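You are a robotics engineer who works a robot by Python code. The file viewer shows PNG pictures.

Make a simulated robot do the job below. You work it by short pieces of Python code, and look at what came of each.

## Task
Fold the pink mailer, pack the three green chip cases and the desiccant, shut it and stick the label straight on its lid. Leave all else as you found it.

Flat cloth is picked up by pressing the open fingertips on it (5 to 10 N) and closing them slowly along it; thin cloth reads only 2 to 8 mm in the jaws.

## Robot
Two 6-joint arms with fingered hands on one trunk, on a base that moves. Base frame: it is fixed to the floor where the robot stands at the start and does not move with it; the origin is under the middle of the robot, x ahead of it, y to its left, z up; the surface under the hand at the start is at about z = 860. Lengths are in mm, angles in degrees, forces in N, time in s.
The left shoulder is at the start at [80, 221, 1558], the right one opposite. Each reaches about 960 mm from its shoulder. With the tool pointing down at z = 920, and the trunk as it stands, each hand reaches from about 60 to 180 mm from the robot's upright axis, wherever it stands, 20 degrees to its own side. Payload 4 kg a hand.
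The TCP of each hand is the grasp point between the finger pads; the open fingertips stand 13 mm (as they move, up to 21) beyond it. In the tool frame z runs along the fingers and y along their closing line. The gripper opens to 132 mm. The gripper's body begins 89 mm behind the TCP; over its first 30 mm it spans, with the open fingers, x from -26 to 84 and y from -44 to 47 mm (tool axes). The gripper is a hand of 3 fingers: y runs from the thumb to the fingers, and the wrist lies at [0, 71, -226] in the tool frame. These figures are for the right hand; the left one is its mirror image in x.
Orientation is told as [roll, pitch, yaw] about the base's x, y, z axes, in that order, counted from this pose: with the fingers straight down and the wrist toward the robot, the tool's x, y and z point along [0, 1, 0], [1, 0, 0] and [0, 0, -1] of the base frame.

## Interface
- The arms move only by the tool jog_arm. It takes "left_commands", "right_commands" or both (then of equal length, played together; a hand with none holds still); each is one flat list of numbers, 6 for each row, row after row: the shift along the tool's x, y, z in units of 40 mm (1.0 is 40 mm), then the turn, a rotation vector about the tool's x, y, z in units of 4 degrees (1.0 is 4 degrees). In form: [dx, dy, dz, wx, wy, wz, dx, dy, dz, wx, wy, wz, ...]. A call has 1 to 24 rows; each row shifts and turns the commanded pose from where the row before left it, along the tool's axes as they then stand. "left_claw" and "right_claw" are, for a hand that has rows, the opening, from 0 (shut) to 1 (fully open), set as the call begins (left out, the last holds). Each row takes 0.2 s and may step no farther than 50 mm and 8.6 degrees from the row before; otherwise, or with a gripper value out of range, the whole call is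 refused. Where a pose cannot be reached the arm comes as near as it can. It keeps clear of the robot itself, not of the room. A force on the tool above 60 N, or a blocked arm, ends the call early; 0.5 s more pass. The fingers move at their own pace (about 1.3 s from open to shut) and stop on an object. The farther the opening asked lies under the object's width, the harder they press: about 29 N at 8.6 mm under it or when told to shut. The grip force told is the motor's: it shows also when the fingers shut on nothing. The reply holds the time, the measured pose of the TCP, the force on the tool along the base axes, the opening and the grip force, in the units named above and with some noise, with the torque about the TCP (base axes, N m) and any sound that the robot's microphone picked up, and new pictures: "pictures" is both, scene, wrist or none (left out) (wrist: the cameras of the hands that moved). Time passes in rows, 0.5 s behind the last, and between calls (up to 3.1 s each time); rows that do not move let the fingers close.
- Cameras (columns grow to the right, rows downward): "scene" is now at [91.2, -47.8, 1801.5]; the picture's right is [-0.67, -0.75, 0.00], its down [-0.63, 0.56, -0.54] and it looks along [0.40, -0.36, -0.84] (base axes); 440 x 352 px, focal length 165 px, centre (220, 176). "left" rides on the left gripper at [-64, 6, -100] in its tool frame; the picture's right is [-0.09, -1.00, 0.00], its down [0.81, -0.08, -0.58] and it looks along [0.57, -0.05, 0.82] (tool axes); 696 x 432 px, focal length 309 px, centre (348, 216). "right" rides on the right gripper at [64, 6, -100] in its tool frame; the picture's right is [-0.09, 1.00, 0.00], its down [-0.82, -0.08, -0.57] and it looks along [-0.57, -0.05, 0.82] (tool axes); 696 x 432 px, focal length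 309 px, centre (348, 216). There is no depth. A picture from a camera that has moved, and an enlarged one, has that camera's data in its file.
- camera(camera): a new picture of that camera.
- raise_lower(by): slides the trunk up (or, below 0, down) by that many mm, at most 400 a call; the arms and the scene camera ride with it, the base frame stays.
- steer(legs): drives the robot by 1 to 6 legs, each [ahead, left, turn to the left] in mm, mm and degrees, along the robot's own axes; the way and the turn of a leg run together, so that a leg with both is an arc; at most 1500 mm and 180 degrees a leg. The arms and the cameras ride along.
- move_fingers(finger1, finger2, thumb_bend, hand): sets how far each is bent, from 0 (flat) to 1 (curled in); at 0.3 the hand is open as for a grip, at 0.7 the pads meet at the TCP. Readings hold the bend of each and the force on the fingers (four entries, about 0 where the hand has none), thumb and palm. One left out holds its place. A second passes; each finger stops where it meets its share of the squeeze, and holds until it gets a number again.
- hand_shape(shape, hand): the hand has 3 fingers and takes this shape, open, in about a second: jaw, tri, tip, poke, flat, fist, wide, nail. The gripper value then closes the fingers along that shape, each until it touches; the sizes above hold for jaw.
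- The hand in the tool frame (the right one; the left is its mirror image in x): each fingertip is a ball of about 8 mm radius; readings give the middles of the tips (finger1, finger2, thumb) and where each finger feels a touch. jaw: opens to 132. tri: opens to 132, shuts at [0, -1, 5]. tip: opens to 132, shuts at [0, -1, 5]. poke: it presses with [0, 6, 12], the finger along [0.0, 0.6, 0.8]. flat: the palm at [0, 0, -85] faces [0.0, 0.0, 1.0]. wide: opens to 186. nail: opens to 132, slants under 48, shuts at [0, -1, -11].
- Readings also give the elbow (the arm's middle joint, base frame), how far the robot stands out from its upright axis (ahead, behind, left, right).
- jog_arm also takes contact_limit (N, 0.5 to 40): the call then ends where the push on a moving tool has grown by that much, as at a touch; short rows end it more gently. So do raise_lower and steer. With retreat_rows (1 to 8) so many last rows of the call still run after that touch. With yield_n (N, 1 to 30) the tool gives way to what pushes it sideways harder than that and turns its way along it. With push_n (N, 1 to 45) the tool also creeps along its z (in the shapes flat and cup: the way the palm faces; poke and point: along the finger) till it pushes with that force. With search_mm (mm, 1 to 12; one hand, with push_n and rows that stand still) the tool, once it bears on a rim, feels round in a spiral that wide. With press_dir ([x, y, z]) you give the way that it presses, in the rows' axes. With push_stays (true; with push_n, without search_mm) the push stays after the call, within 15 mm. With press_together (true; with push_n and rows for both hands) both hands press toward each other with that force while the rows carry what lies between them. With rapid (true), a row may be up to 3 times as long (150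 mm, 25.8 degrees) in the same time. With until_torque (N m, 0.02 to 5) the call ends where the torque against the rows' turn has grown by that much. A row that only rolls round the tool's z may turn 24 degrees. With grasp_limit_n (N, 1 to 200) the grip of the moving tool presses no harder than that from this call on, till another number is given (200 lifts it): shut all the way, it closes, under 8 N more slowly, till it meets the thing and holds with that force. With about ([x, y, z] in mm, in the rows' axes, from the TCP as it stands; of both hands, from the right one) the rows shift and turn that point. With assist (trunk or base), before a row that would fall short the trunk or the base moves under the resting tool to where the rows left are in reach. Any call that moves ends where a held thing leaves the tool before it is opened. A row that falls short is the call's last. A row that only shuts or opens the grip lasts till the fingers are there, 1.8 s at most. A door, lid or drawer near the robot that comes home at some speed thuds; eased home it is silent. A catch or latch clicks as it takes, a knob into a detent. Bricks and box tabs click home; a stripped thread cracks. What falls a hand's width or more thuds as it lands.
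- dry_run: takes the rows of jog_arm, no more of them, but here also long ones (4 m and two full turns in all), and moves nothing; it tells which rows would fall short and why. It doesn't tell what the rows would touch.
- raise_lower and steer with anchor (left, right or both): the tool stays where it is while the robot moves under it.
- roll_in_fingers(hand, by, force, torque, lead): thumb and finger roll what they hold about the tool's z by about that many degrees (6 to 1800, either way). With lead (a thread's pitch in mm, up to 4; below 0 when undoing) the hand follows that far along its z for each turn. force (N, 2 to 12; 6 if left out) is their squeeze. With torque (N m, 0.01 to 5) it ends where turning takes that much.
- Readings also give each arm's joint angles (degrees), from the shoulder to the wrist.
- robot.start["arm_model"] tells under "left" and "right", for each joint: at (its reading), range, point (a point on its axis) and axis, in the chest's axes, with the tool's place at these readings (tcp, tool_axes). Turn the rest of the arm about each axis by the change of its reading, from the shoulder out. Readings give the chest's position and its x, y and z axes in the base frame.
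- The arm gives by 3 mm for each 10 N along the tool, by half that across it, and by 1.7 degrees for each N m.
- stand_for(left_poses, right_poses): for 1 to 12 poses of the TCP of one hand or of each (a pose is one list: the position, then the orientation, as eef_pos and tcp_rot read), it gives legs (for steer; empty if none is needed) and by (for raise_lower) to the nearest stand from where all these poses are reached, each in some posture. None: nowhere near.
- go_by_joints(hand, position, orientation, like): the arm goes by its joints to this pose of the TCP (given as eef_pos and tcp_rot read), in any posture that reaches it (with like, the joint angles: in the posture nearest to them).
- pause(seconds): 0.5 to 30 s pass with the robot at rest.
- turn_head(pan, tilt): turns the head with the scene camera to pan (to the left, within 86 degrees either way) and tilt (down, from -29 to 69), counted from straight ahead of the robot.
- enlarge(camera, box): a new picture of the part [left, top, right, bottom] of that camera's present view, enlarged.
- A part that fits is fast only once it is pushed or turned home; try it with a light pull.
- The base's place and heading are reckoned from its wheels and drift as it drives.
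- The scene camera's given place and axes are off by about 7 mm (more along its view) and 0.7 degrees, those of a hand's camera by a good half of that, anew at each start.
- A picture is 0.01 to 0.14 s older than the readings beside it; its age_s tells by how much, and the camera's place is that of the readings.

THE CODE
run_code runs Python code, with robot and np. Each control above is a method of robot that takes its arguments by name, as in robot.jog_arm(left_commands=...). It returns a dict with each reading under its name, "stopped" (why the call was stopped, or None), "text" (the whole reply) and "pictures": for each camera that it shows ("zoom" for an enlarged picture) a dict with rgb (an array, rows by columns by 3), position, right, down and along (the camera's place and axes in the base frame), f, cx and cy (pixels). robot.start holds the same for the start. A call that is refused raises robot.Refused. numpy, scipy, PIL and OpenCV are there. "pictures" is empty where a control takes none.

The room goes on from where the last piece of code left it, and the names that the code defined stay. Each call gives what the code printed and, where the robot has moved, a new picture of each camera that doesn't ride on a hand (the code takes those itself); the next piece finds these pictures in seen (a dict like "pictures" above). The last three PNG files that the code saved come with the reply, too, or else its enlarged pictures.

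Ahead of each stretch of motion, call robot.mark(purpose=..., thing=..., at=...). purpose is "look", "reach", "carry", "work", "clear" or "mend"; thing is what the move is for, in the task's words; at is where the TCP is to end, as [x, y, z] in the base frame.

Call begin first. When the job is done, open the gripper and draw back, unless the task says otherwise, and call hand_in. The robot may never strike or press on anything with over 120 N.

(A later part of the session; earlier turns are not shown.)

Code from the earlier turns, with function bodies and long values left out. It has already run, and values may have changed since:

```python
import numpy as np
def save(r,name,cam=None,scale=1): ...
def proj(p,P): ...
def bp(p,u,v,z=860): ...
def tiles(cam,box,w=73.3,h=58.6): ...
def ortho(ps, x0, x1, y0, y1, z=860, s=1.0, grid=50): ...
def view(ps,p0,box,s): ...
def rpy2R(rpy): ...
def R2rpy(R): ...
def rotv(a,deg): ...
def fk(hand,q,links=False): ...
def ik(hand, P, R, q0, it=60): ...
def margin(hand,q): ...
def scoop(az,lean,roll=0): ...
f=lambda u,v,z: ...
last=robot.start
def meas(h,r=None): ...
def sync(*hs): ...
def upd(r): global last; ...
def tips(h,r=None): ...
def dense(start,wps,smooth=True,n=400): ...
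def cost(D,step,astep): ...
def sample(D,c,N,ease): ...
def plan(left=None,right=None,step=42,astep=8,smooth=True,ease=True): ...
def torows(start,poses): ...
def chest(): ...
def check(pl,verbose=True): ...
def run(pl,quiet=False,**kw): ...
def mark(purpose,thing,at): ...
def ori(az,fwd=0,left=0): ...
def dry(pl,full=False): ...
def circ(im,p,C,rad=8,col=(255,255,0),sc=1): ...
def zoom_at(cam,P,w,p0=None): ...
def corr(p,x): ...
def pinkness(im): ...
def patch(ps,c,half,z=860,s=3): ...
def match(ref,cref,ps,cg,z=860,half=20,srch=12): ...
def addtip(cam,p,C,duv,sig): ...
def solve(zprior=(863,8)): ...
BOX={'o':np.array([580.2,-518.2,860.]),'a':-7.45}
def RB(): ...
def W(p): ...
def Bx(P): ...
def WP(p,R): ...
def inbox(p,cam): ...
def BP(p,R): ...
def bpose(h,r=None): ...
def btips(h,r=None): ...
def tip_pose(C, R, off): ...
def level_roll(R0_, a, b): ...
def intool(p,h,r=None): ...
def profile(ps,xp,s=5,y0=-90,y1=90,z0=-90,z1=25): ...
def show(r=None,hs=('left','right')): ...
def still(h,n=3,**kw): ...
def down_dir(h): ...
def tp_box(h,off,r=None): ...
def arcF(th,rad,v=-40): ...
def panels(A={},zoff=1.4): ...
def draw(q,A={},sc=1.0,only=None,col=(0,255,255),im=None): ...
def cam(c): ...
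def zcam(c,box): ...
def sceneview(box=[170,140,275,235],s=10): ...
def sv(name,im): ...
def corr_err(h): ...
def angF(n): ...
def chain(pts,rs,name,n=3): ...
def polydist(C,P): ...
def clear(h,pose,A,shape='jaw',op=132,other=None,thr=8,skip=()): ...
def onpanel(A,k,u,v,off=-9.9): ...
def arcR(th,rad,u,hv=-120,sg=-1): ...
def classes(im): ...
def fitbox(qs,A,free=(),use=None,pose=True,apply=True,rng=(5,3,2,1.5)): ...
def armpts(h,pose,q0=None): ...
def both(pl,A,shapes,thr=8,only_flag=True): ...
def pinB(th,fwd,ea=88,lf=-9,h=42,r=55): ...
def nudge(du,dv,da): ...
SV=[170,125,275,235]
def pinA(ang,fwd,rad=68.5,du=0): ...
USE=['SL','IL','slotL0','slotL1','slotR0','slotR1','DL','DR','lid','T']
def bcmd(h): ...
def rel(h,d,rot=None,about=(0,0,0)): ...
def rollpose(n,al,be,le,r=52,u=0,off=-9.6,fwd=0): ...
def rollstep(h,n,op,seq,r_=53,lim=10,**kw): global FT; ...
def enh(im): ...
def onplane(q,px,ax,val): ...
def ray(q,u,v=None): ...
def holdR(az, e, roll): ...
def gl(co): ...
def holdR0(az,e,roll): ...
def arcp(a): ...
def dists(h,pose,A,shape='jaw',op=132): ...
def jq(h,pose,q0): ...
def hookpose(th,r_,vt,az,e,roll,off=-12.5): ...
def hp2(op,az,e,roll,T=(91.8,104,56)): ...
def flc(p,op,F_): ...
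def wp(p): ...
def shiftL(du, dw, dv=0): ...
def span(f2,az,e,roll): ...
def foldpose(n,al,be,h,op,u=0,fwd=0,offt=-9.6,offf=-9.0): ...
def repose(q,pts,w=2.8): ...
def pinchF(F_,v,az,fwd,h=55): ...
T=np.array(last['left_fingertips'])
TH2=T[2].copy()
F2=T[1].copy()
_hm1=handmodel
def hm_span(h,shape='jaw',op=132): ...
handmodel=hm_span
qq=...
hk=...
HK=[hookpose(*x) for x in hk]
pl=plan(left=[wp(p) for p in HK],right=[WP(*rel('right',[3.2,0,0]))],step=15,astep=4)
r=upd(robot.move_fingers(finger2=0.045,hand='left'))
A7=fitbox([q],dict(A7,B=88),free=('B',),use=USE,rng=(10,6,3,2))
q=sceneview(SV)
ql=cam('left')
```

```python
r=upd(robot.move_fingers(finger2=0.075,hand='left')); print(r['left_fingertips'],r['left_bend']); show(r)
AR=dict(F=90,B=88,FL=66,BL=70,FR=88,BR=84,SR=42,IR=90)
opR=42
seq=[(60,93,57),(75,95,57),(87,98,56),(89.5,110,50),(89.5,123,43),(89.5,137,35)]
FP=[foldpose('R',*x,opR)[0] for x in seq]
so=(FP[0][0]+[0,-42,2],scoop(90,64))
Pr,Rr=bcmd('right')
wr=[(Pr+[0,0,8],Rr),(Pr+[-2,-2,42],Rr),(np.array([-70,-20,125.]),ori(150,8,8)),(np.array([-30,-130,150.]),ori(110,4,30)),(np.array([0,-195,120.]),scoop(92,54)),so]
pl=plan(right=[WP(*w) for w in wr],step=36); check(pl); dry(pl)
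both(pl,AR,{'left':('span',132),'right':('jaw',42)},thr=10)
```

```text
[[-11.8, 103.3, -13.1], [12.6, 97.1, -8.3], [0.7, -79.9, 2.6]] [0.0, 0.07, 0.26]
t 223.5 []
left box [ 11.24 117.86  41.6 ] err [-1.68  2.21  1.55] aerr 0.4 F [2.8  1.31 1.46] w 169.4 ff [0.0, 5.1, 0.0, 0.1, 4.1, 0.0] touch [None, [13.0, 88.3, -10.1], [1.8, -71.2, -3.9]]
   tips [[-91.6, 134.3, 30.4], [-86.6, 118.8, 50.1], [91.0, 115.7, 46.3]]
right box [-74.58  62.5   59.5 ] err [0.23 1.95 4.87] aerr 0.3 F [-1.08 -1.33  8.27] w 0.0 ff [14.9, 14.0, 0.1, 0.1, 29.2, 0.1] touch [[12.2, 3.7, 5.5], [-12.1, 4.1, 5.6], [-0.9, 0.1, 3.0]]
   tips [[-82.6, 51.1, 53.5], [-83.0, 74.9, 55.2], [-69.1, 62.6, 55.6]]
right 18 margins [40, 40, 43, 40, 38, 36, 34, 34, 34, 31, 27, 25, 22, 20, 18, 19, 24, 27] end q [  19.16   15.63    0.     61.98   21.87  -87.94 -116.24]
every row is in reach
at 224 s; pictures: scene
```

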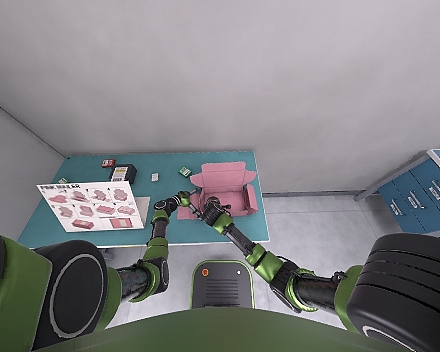

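```python
pl['right']=[WP(Pr+[0,0,3],Rr)]+list(pl['right'])
mark('reach','pink mailer',W(so[0]))
r=run(pl,right_claw=opR/132,grasp_limit_n=44); show(r,['left']); print(r['left_fingertips'],r['right_fingertips'])
q=sceneview([170,135,290,240]); A8=fitbox([q],dict(AR,B=89),free=('B',),use=USE,rng=(12,8,5,3,2))
q=sceneview([170,135,290,240]); qr=cam('right'); sv('s.png',draw(q,A8)); sv('r.png',draw(qr,A8,2,only=['SR','IR','B','F','FR','BR','DR'])); print(BOX)
```

```text
t 227.9 ["right joints allow a turn about the tool's z of: [60.0, -50.0]"]
right box [  -1.73 -191.42   78.5 ] err [-1.73 -0.21  3.09] aerr 0.2 F [ 0.12 -0.5  -0.8 ] w 43.4 ff [0.0, 0.0, 0.1, 0.0, 0.0, 0.0] touch None
   tips [[-13.3, -174.2, 102.1], [11.1, -174.4, 102.3], [-1.7, -201.2, 49.6]]
t 227.9 ["right joints allow a turn about the tool's z of: [60.0, -50.0]"]
left box [ 12.02 116.1   40.8 ] err [-0.9   0.44  0.75] aerr 0.3 F [0.21 2.01 2.9 ] w 169.4 ff [0.0, 4.7, 0.0, 0.0, 4.3, 0.1] touch [None, [12.7, 89.5, -7.8], [1.8, -70.6, -3.7]]
   tips [[-90.9, 132.4, 29.8], [-85.7, 116.0, 48.6], [91.8, 114.1, 45.4]]
[[-11.8, 103.3, -13.1], [12.2, 97.0, -7.1], [0.7, -79.9, 2.6]] [[11.6, 28.7, 5.1], [-12.8, 28.9, 4.9], [-0.1, -30.3, 3.9]]
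fit n [203] rms 0.76 pose [ 0.97 -1.83  0.51] {'B': 88.1}
{'o': array([ 529.42, -527.82,  860.  ]), 'a': np.float64(-2.0316003752354104)}
at 228 s; pictures: scene, s.png, r.png
```

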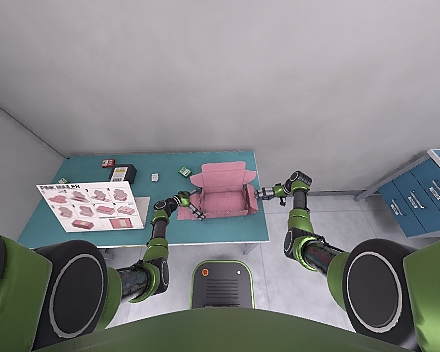

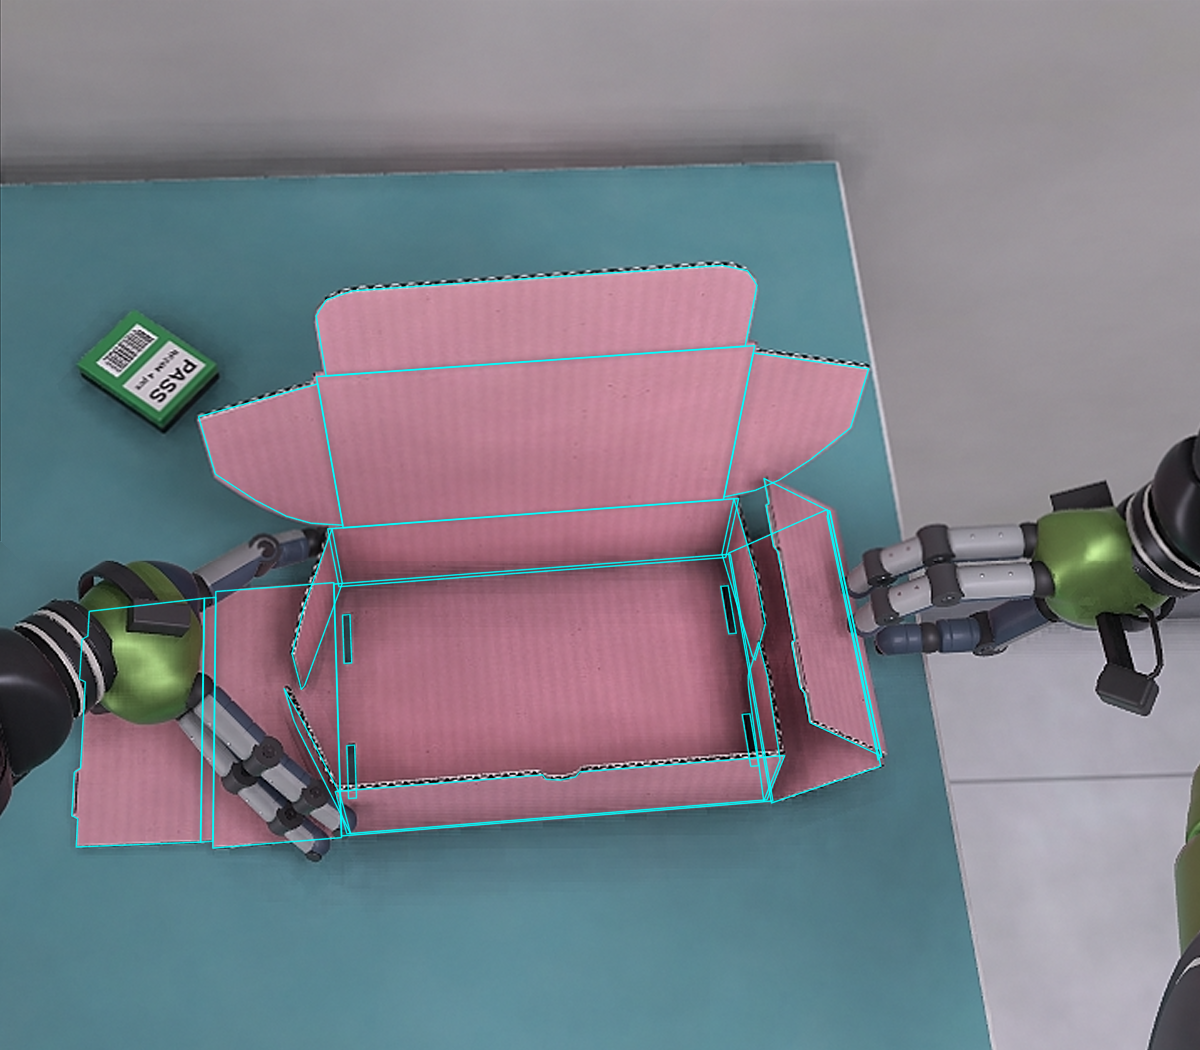

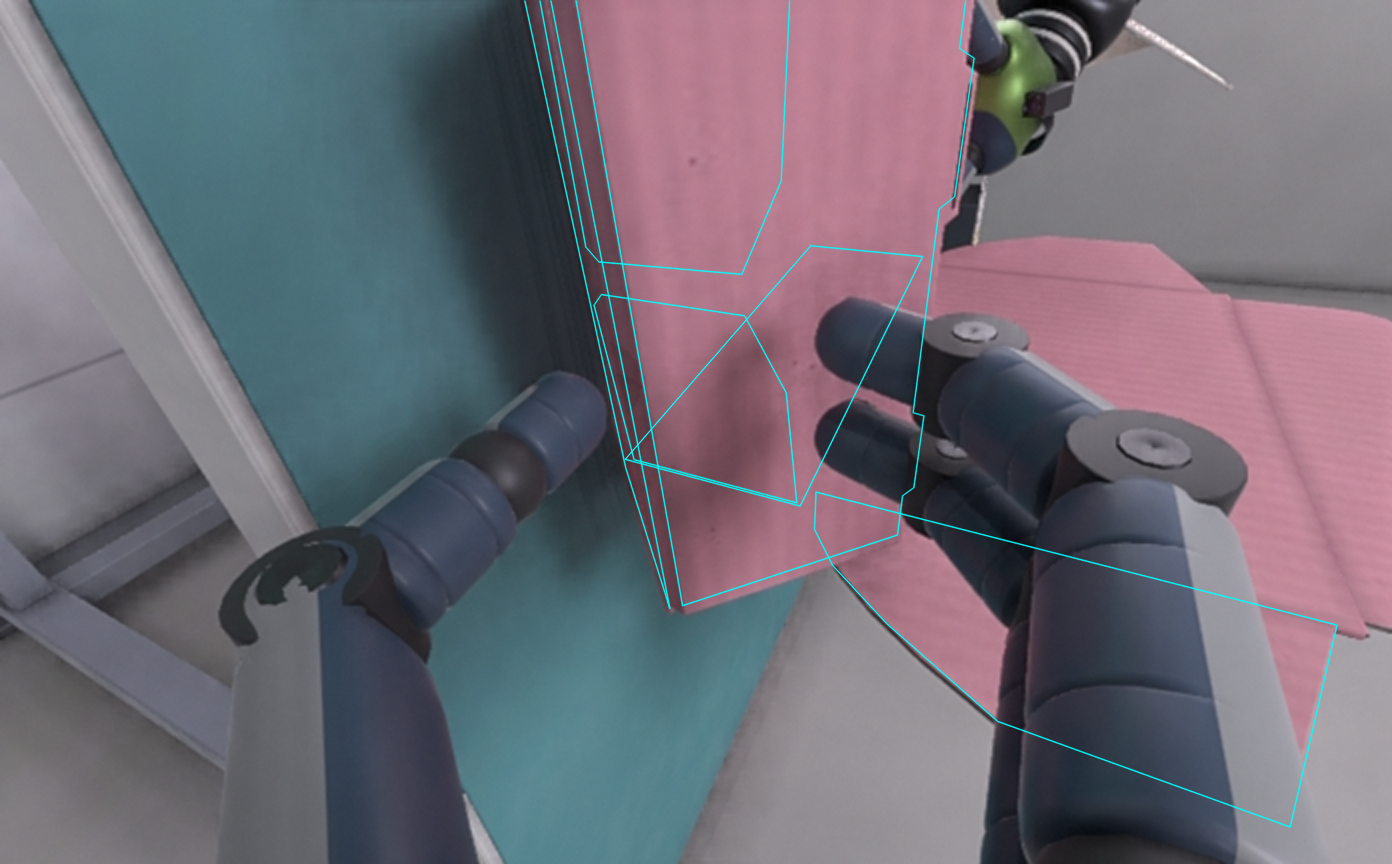

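```python
sync('right')
seq=[(60,95,57),(75,96,57),(87,99,56),(90.5,110,50),(90.5,123,43),(90.5,138,35)]
FP=[foldpose('R',*x,opR,u=-1)[0] for x in seq]
mark('work','pink mailer',W(FP[-1][0]))
pl=plan(right=[WP(*w) for w in FP[:3]],step=12,astep=5); check(pl)
r=run(pl); show(r,['left'])
q=sceneview([170,135,290,240]); A8=fitbox([q],dict(AR,B=88,SR=87,IR=99),free=('B',),use=USE,rng=(6,4,3,2))
q=sceneview([170,135,290,240]); qr=cam('right'); sv('s.png',draw(q,A8)); sv('r.png',draw(qr,A8,2,only=['SR','IR','B','F','DR'])); print(BOX)
```

```text
right 11 margins [26, 26, 27, 27, 26, 26, 25, 24, 23, 22, 22] end q [ -7.1    6.77   0.    85.67 -12.15 -92.94 -88.31]
t 230.7 ["right joints allow a turn about the tool's z of: [40.0, -70.0]"]
right box [  -0.58 -113.88   73.9 ] err [ 0.42 -1.37 -0.62] aerr 0.2 F [-0.04 -1.8  -0.6 ] w 37.8 ff [0.2, 0.4, 0.0, 0.1, 1.8, 0.0] touch [None, [-11.4, 21.7, 11.2], [-0.1, -20.3, 6.9]]
   tips [[-12.5, -89.9, 81.9], [11.3, -89.9, 81.3], [-0.8, -136.6, 56.6]]
t 230.7 ["right joints allow a turn about the tool's z of: [40.0, -70.0]"]
left box [ 12.11 117.82  40.7 ] err [-0.9   0.45  0.65] aerr 0.3 F [-1.07  1.86  3.2 ] w 169.3 ff [0.0, 4.5, 0.0, 0.0, 3.7, 0.0] touch [None, [12.5, 88.5, -7.4], [1.7, -71.4, -3.4]]
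   tips [[-90.7, 135.0, 29.7], [-84.5, 117.6, 49.2], [91.9, 115.1, 45.3]]
fit n [179] rms 0.79 pose [1.07 0.2  0.33] {'B': 88.5}
{'o': array([ 530.5 , -527.65,  860.  ]), 'a': np.float64(-1.7057730742494288)}
at 231 s; pictures: scene, s.png, r.png
```

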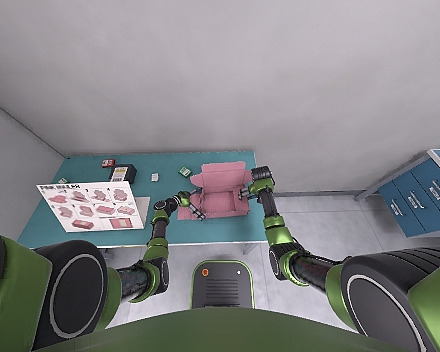

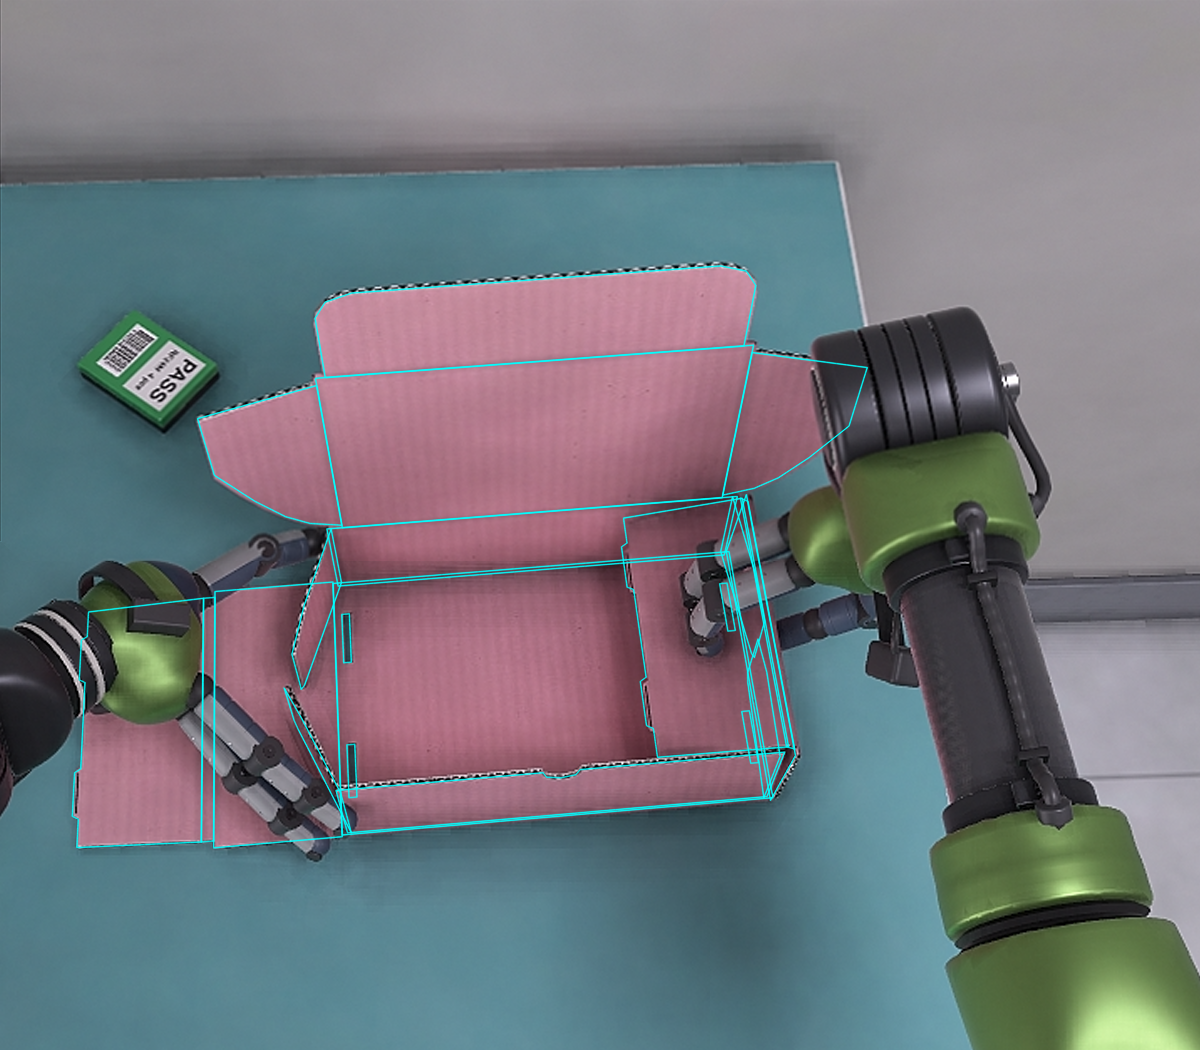

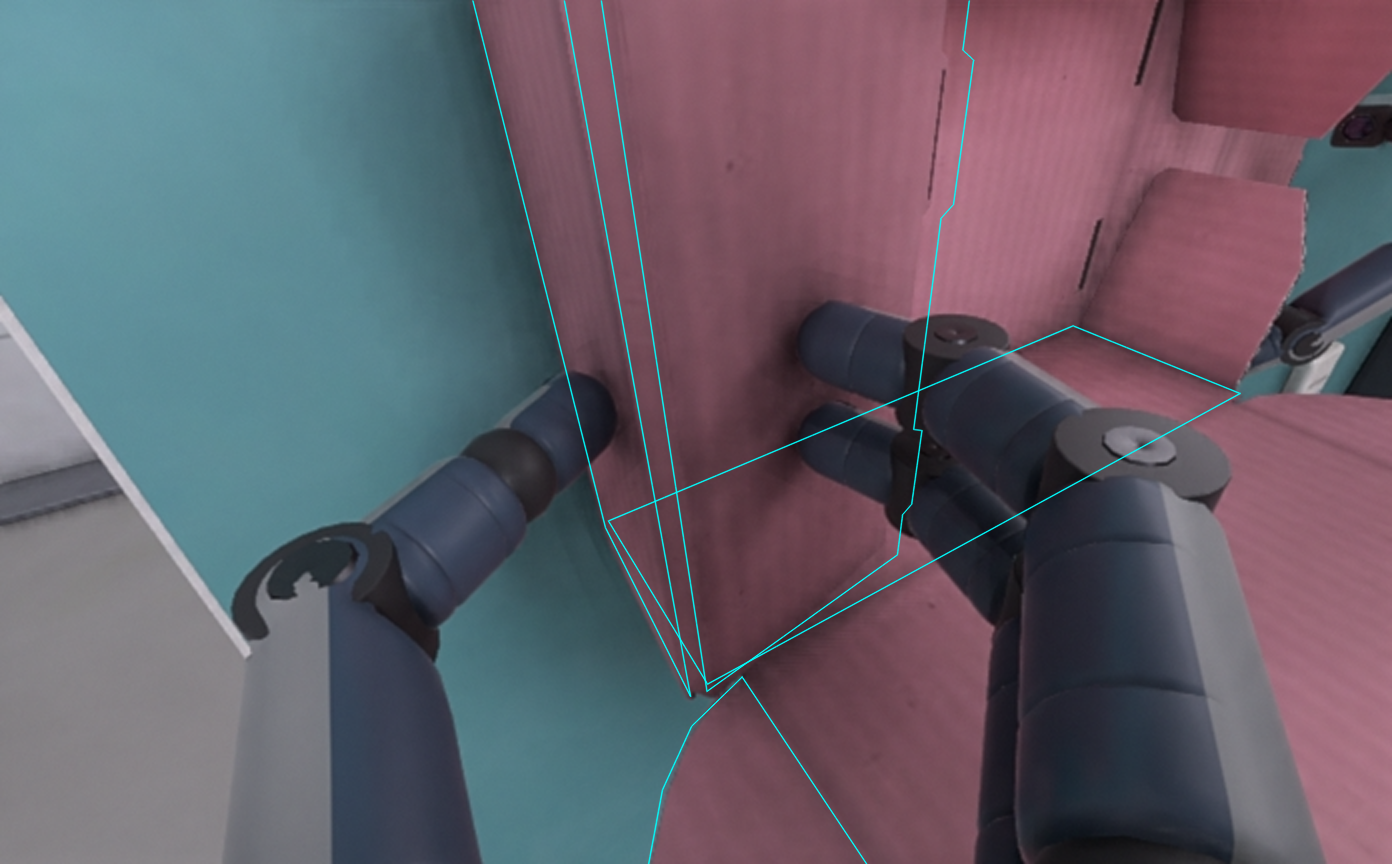

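```python
opR=38
seq=[(90.5,113,51),(90.5,125,44),(90.5,137,36),(90.5,146,28)]
FP=[]
for x in seq:
    p,r_,le=foldpose('R',*x,opR,u=-1); FP.append((p[0]+[0,1,0.5],p[1])); print(x,round(r_),round(le),p[0].round(1))
pl=plan(right=[WP(*w) for w in FP],step=9,astep=5); check(pl)
r=run(pl); show(r,['left']); print(r['right_fingertips'],r['right_bend'])
q=sceneview([170,135,290,240]); A8=fitbox([q],dict(AR,B=88,SR=90,IR=146),free=('B',),use=USE,rng=(6,4,3,2))
q=sceneview([170,135,290,240]); qr=cam('right'); sv('s.png',draw(q,A8)); sv('r.png',draw(qr,A8,2,only=['SR','IR','B','F','DR'])); print(BOX)
```

```text
(90.5, 113, 51) 34 22 [  -1.  -109.3   66.9]
(90.5, 125, 44) 37 19 [  -1.  -108.7   58.7]
(90.5, 137, 36) 44 14 [  -1.  -107.6   48.3]
(90.5, 146, 28) 54 7 [  -1.  -106.6   37.3]
right 6 margins [21, 21, 22, 21, 21, 21] end q [-19.19   9.96   0.    75.45 -31.89 -93.76 -75.76]
t 232.4 ["right joints allow a turn about the tool's z of: [50.0, -90.0]"]
right box [   0.21 -104.49   36.7 ] err [ 1.21  1.08 -1.05] aerr 0.5 F [ 0.05 -1.6   2.  ] w 39.0 ff [0.5, 0.4, 0.0, 0.0, 1.8, 0.0] touch [[12.2, 21.0, 8.8], [-11.0, 20.7, 8.8], [0.8, -21.3, 5.1]]
   tips [[-11.4, -76.3, 35.2], [12.3, -77.1, 35.2], [0.0, -131.8, 28.5]]
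t 232.4 ["right joints allow a turn about the tool's z of: [50.0, -90.0]"]
left box [ 11.5  117.65  40.6 ] err [-1.1   0.55  0.55] aerr 0.3 F [-0.85  1.58  2.8 ] w 169.3 ff [0.0, 4.8, 0.0, 0.0, 3.5, 0.1] touch [None, [12.8, 88.5, -8.4], [2.1, -70.9, -2.3]]
   tips [[-91.2, 135.4, 29.6], [-85.1, 118.0, 49.1], [91.3, 114.5, 45.2]]
[[11.5, 27.8, 5.2], [-12.2, 26.9, 5.1], [0.3, -28.2, 4.6]] [0.58, 0.58, 0.58]
fit n [190] rms 0.69 pose [ 0.1  -0.37  0.01] {'B': 88.8}
{'o': array([ 530.59, -528.03,  860.  ]), 'a': np.float64(-1.6927389163715534)}
at 232 s; pictures: scene, s.png, r.png
```

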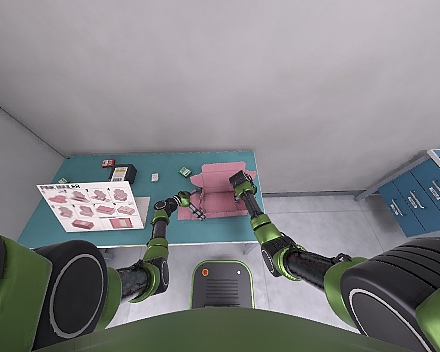

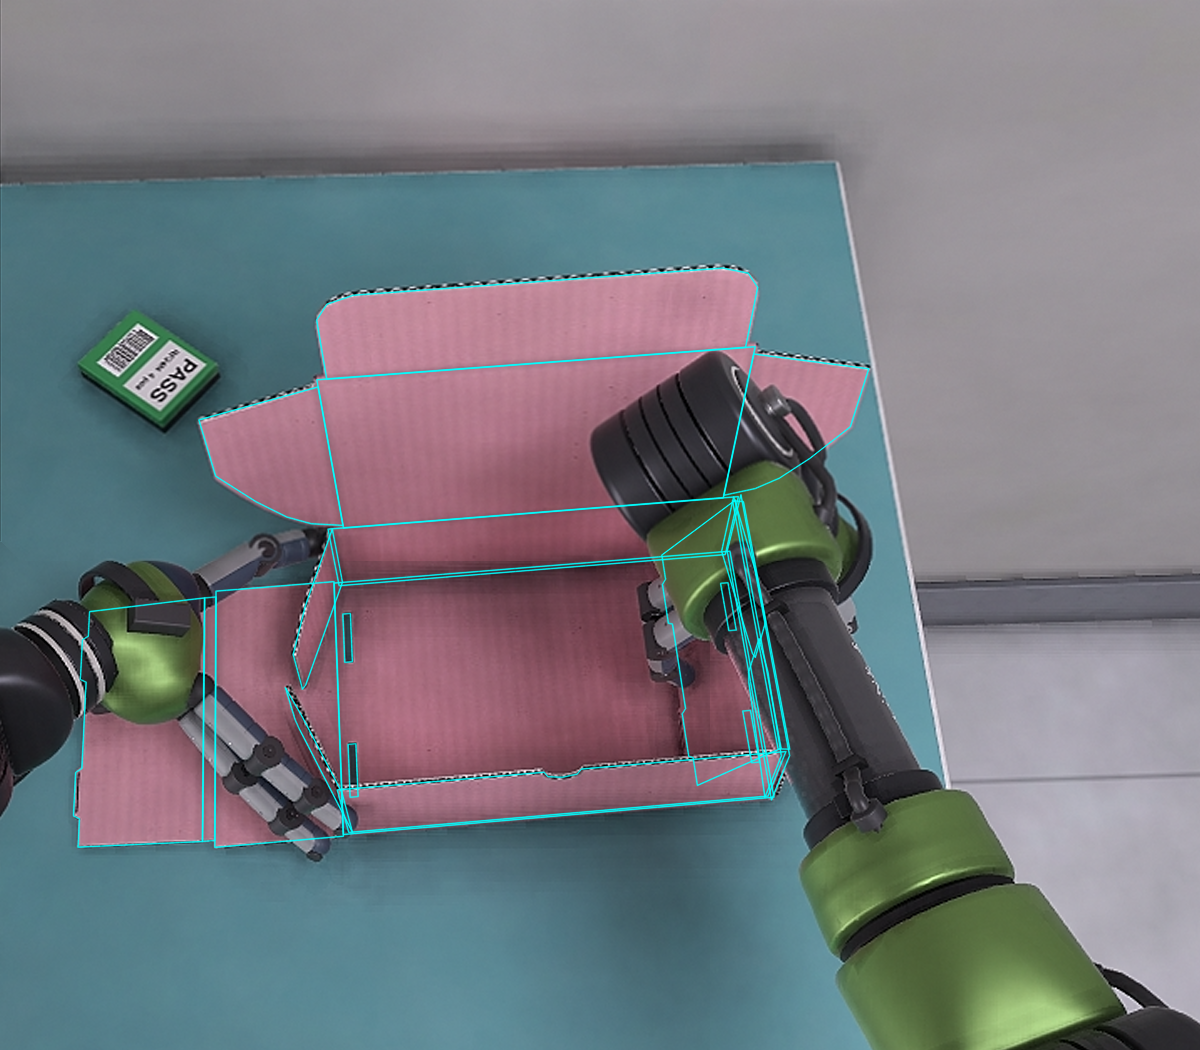

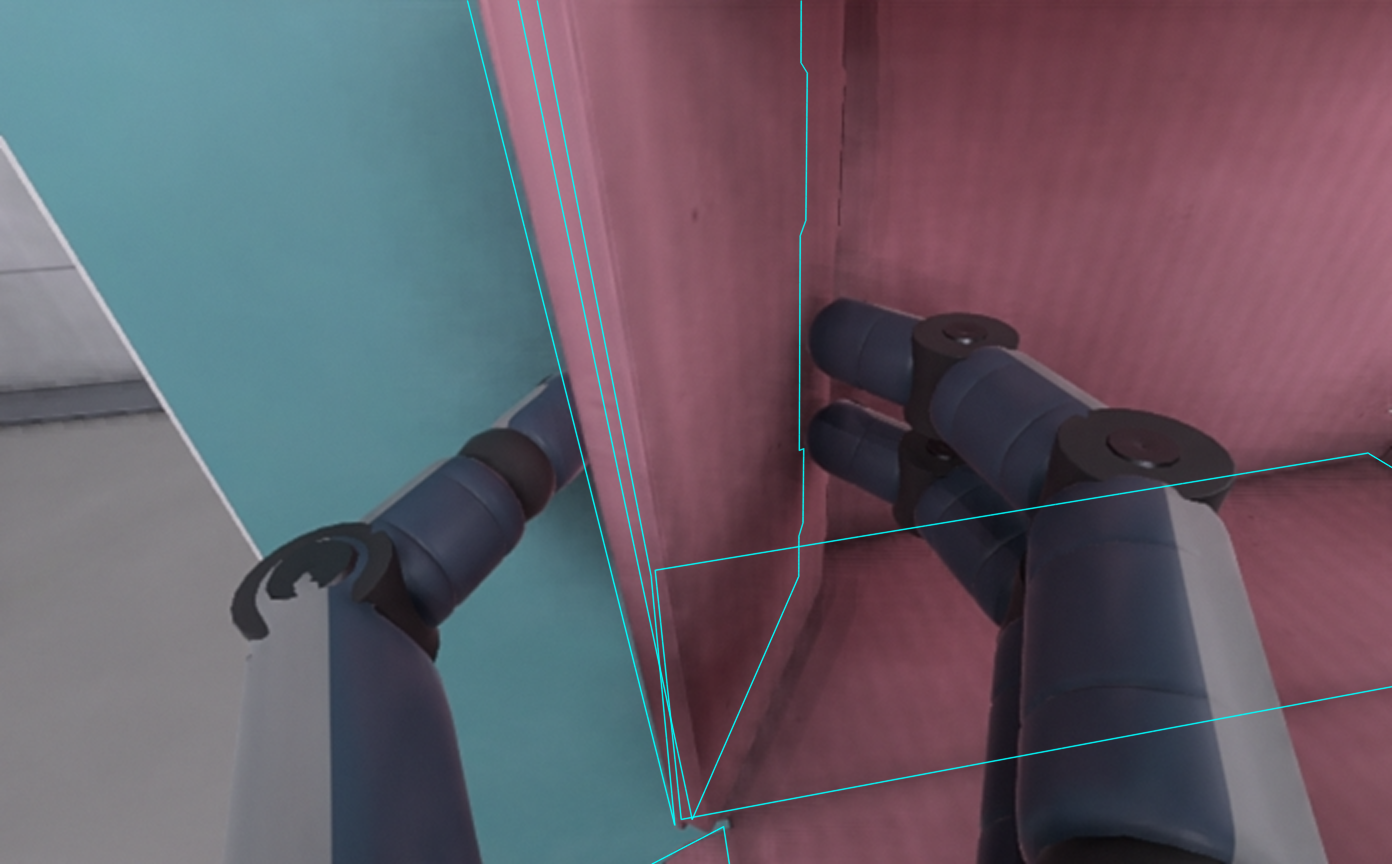

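```python
mark('work','pink mailer',meas('right')[0])
r=upd(robot.move_fingers(finger1=0.8,finger2=0.8,hand='right')); show(r); print(r['right_fingertips'],r['right_bend'])
print([l for l in r['text'].split('\n') if 'sound' in l.lower() or 'click' in l.lower()])
qr=cam('right'); ql=cam('left'); A8.update(IR=178); sv('r.png',draw(qr,A8,2,only=['SR','IR','slotR0','slotR1'])); z=zcam('left',[260,120,380,215]); sv('z.png',draw(z,A8,1.5,only=['IR']))
```

```text
t 233.4 []
left box [ 11.53 118.22  40.5 ] err [-1.01  0.75  0.45] aerr 0.3 F [-1.35  1.05  2.95] w 169.3 ff [0.0, 4.3, 0.0, 0.0, 3.3, 0.1] touch [None, [12.8, 89.0, -6.0], [1.5, -71.3, -2.8]]
   tips [[-91.2, 136.0, 29.5], [-85.1, 118.6, 49.0], [91.3, 115.0, 45.1]]
right box [   0.31 -104.71   37.5 ] err [ 1.43  0.49 -0.25] aerr 0.4 F [0.13 0.04 1.04] w 14.0 ff [3.7, 0.1, 0.0, 0.1, 2.4, 0.1] touch [[12.1, -11.2, -7.0], None, [0.0, -22.4, 4.8]]
   tips [[-11.8, -110.3, 42.8], [12.3, -94.8, 38.9], [0.3, -133.1, 29.5]]
[[12.1, -4.8, -6.0], [-12.0, 10.0, -0.1], [0.1, -29.2, 4.3]] [0.78, 0.7, 0.58]
[]
at 233 s; pictures: scene, r.png, z.png
```

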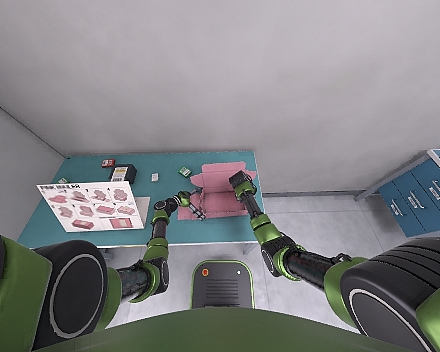

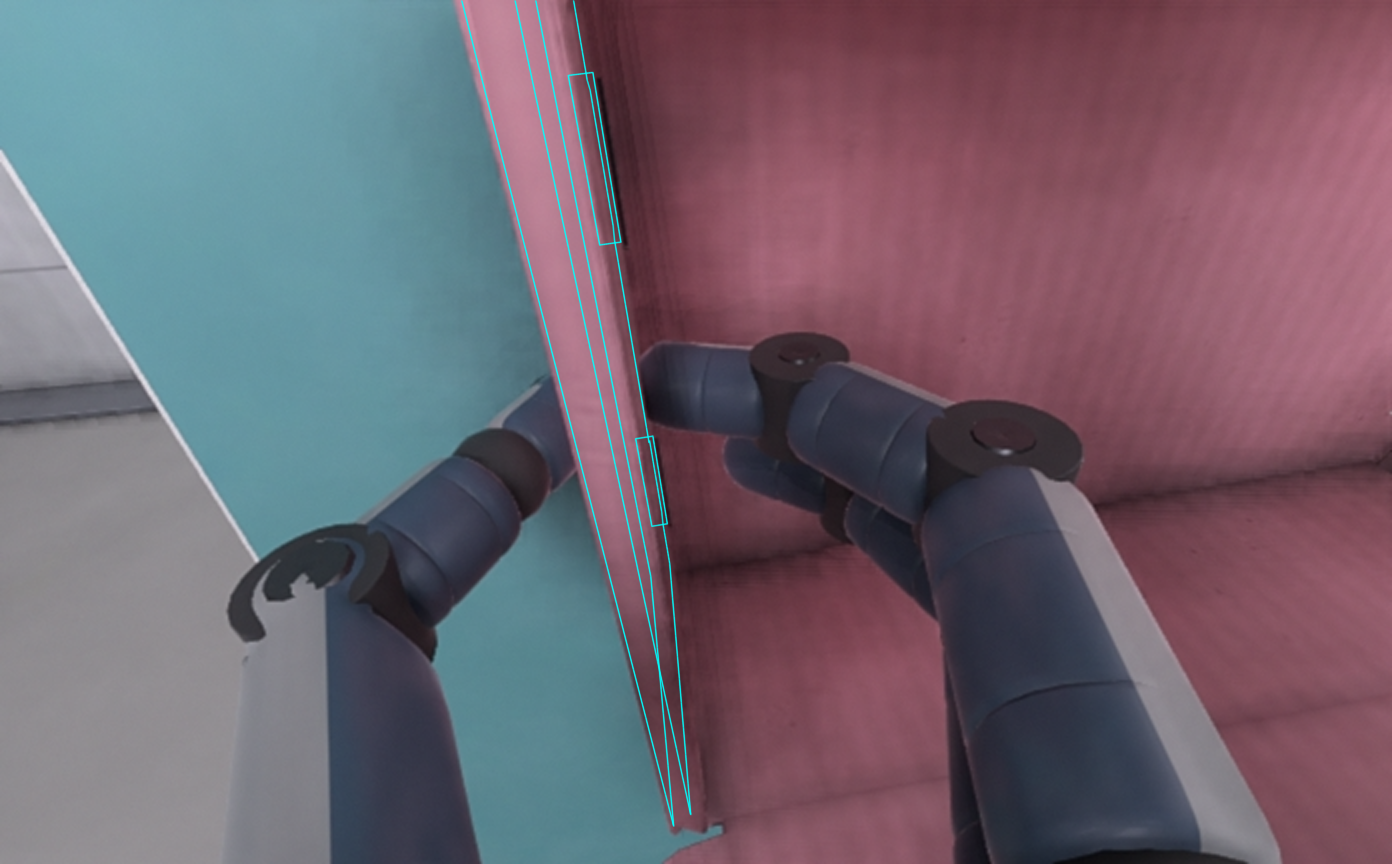

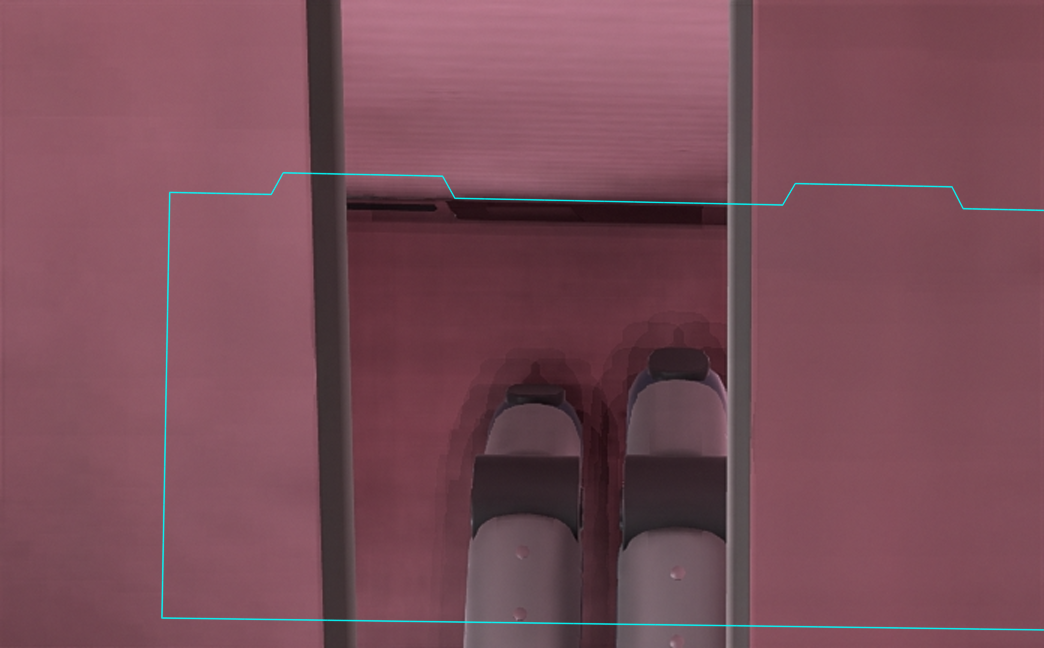

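```python
def snd(r): 
    s=[l for l in r['text'].split('\n') if any(k in l.lower() for k in ('sound','click','thud','heard','crack'))]
    if s: print('SOUND',s)
r=run(plan(right=[WP(*rel('right',[0,0,-9],rotv([1,0,0],-4),(0,-29,4)))],step=3,astep=2,ease=False)); snd(r); show(r,['left']); print(r['right_fingertips'],r['right_bend'])
qr=cam('right'); sv('r.png',draw(qr,A8,2,only=['SR','slotR0','slotR1'])); z=zcam('left',[260,120,380,215]); sv('z.png',draw(z,A8,1.5,only=['IR']))
```

```text
t 234.6 ["right joints allow a turn about the tool's z of: [60.0, -90.0]"]
right box [  -0.47 -102.13   29.3 ] err [0.65 2.61 2.54] aerr 0.4 F [-0.11  3.8   8.2 ] w 14.3 ff [8.8, 0.0, 0.0, 0.0, 5.2, 0.0] touch [[11.0, -15.7, -10.3], None, [-0.2, -25.7, 4.9]]
   tips [[-12.1, -111.8, 39.1], [10.8, -93.4, 28.8], [-0.2, -133.8, 22.5]]
t 234.6 ["right joints allow a turn about the tool's z of: [60.0, -90.0]"]
left box [ 10.91 118.9   40.  ] err [-1.63  1.44 -0.05] aerr 0.3 F [-0.51  0.19  0.5 ] w 169.0 ff [0.1, 3.6, 0.1, 0.0, 3.1, 0.0] touch [None, [13.2, 88.1, -5.5], [1.5, -71.2, 0.3]]
   tips [[-91.8, 136.7, 29.0], [-85.1, 119.7, 47.1], [90.7, 115.7, 44.6]]
[[11.6, -9.1, -10.4], [-11.3, 8.7, 1.1], [-0.2, -32.0, 5.1]] [0.81, 0.71, 0.57]
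at 235 s; pictures: scene, r.png, z.png
```

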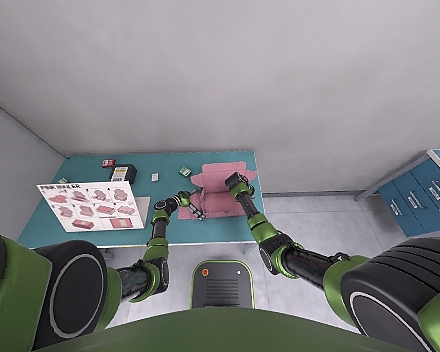

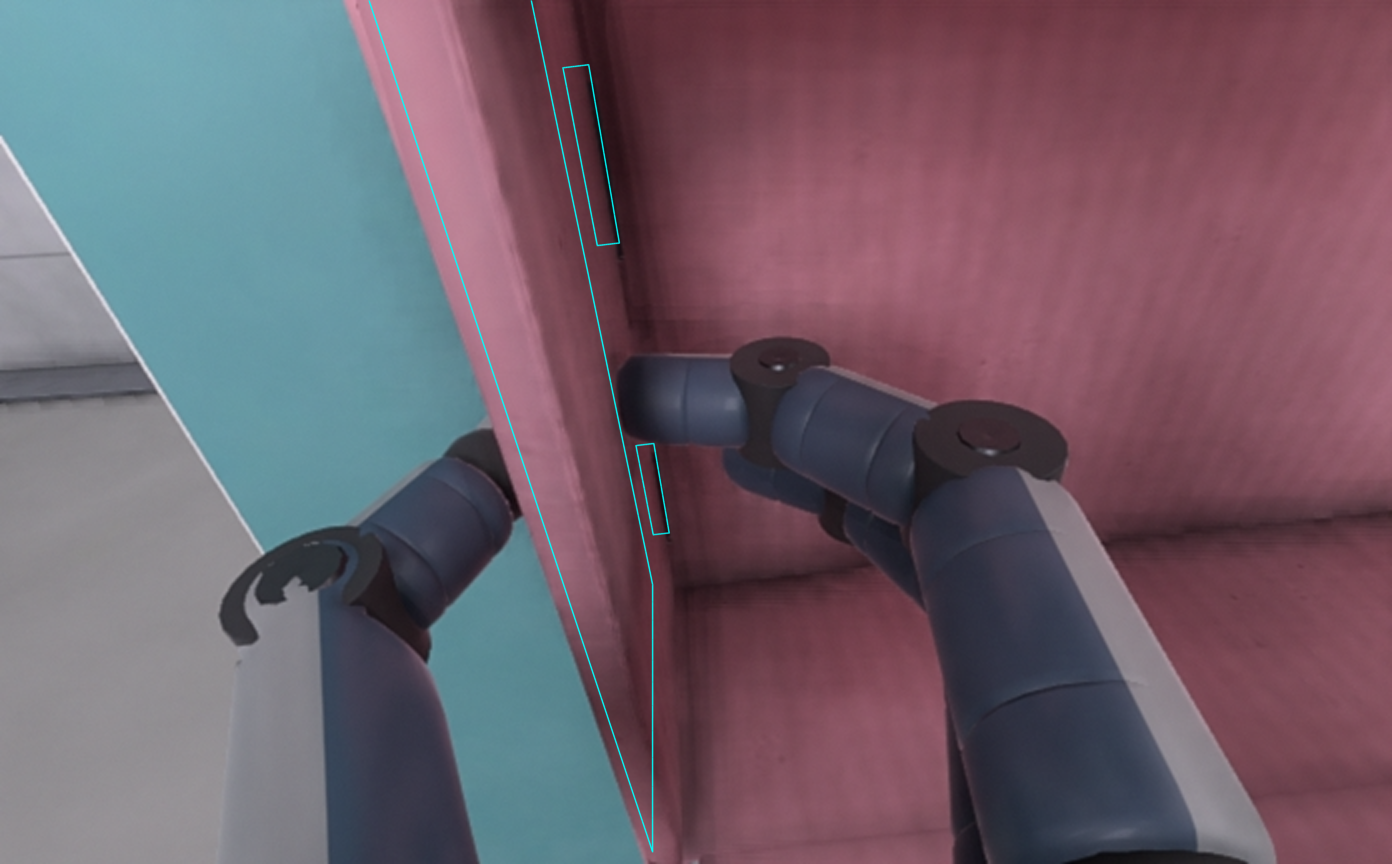

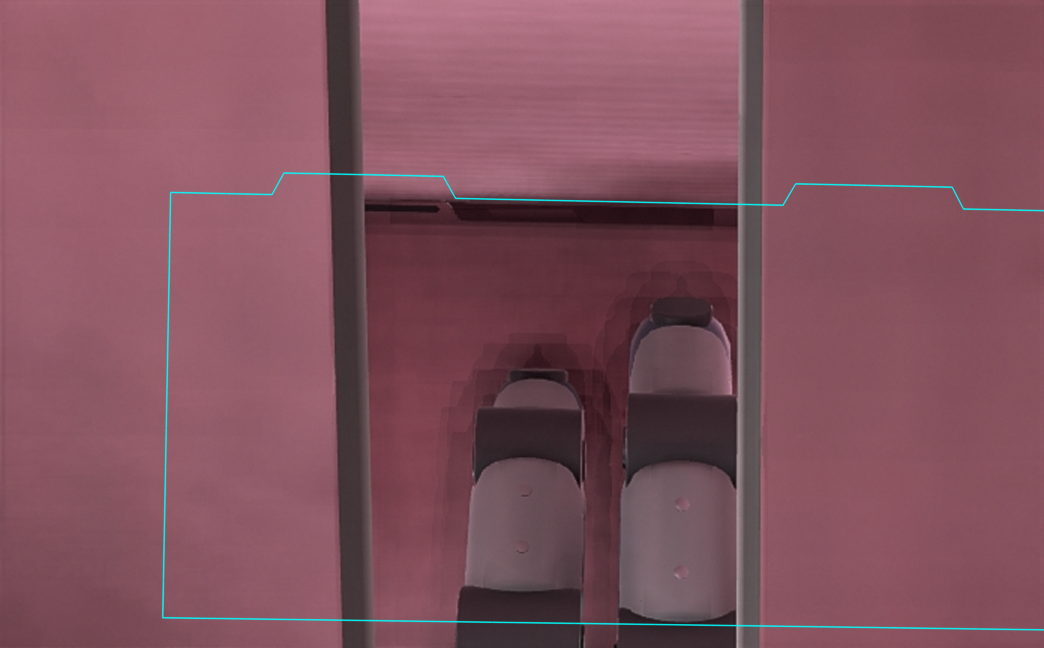

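```python
p=(np.array([-0.5,-112.5,29.]),scoop(90,0))
r=run(plan(right=[WP(*p)],step=6,ease=False),right_claw=26/132); snd(r); show(r,['left']); print(r['right_fingertips'],r['right_bend'])
qr=cam('right'); sv('r.png',draw(qr,A8,2,only=['SR','slotR0','slotR1']))
```

```text
t 235.6 ["right joints allow a turn about the tool's z of: [50.0, -90.0]"]
right box [   0.3  -111.11   26.8 ] err [ 0.8   1.39 -2.2 ] aerr 0.4 F [-0.52  0.58  0.7 ] w 20.5 ff [1.2, 0.1, 0.0, 0.0, 0.4, 0.1] touch [[12.0, 1.1, 5.8], None, [0.3, -17.4, 4.0]]
   tips [[-11.9, -102.7, 22.6], [11.9, -99.8, 22.5], [0.6, -136.4, 22.2]]
t 235.6 ["right joints allow a turn about the tool's z of: [50.0, -90.0]"]
left box [ 11.92 118.43  40.  ] err [-0.61  0.97 -0.05] aerr 0.3 F [-0.33  1.09  0.1 ] w 169.0 ff [0.1, 3.5, 0.0, 0.1, 3.5, 0.0] touch [None, [12.4, 88.4, -4.7], [2.1, -71.2, 0.4]]
   tips [[-90.8, 136.2, 29.0], [-84.1, 119.3, 47.1], [90.1, 116.5, 44.0]]
[[12.2, 8.5, 4.2], [-11.6, 11.3, 4.3], [-0.2, -25.3, 4.6]] [0.7, 0.69, 0.6]
at 236 s; pictures: scene, r.png
```

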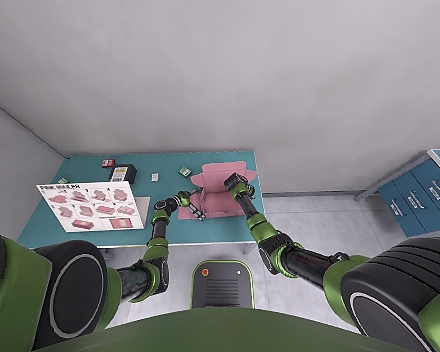

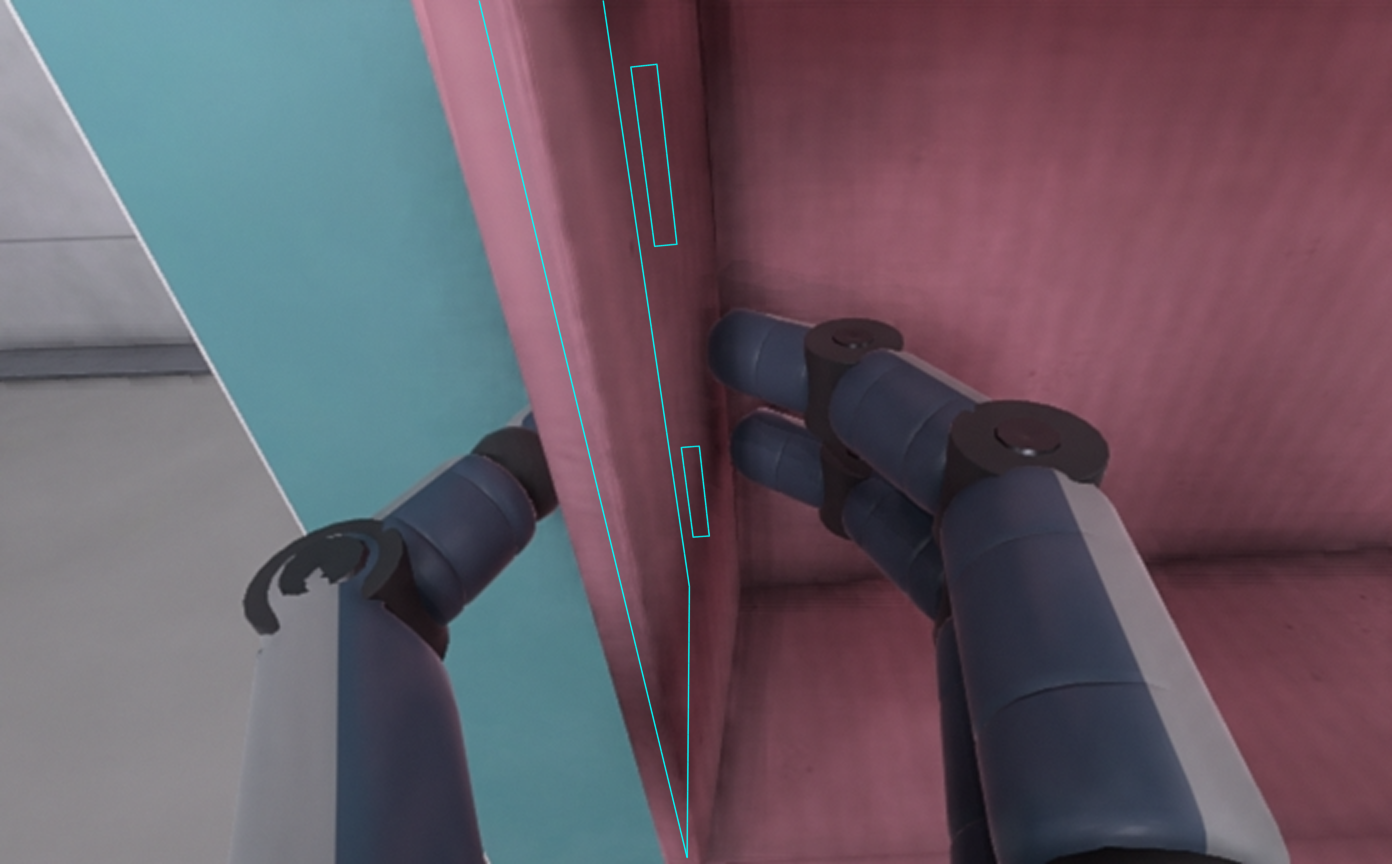

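```python
pl=plan(right=[WP(*rel('right',[0,-7,0]))],step=4,ease=False); pl['right']=list(pl['right'])+[pl['right'][-1]]*2
r=run(pl,right_claw=0.,grasp_limit_n=50); snd(r); show(r,['left']); print(r['right_fingertips'],r['right_bend'])
qr=cam('right'); sv('r.png',draw(qr,A8,2,only=['SR','slotR0','slotR1'])); z=zcam('left',[260,120,380,215]); sv('z.png',draw(z,A8,1.5,only=['IR']))
```

```text
STOP stopped in row 4 (left hand): the held thing left the tool; the commanded pose is now the measured one
t 237.5 ["right joints allow a turn about the tool's z of: [50.0, -90.0]", 'stopped in row 4 (left hand): the held thing left the tool; the commanded pose is now the measured one']
right box [  -1.16 -119.46   27.8 ] err [0. 0. 0.] aerr 0.0 F [ 0.11  0.17 -0.04] w 14.2 ff [11.8, 9.9, 0.0, 0.1, 22.7, 0.0] touch [[11.3, -3.5, 2.7], [-12.6, -1.7, 2.4], [-0.5, -12.0, 0.5]]
   tips [[-12.7, -117.1, 24.1], [10.0, -116.7, 25.4], [-0.6, -136.1, 26.6]]
t 237.5 ["right joints allow a turn about the tool's z of: [50.0, -90.0]", 'stopped in row 4 (left hand): the held thing left the tool; the commanded pose is now the measured one']
left box [ 12.49 119.55  39.5 ] err [-0.05  2.08 -0.55] aerr 0.2 F [-0.    0.34  0.06] w 166.3 ff [0.0, 0.0, 0.0, 0.2, 1.2, 0.0] touch [None, None, [3.0, -68.2, 1.2]]
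   tips [[-90.3, 136.8, 28.7], [-85.5, 120.9, 48.1], [89.7, 116.8, 43.1]]
[[11.5, 2.4, 3.7], [-11.2, 2.7, 2.4], [-0.4, -16.6, 1.2]] [0.73, 0.73, 0.62]
at 238 s; pictures: scene, r.png, z.png
```

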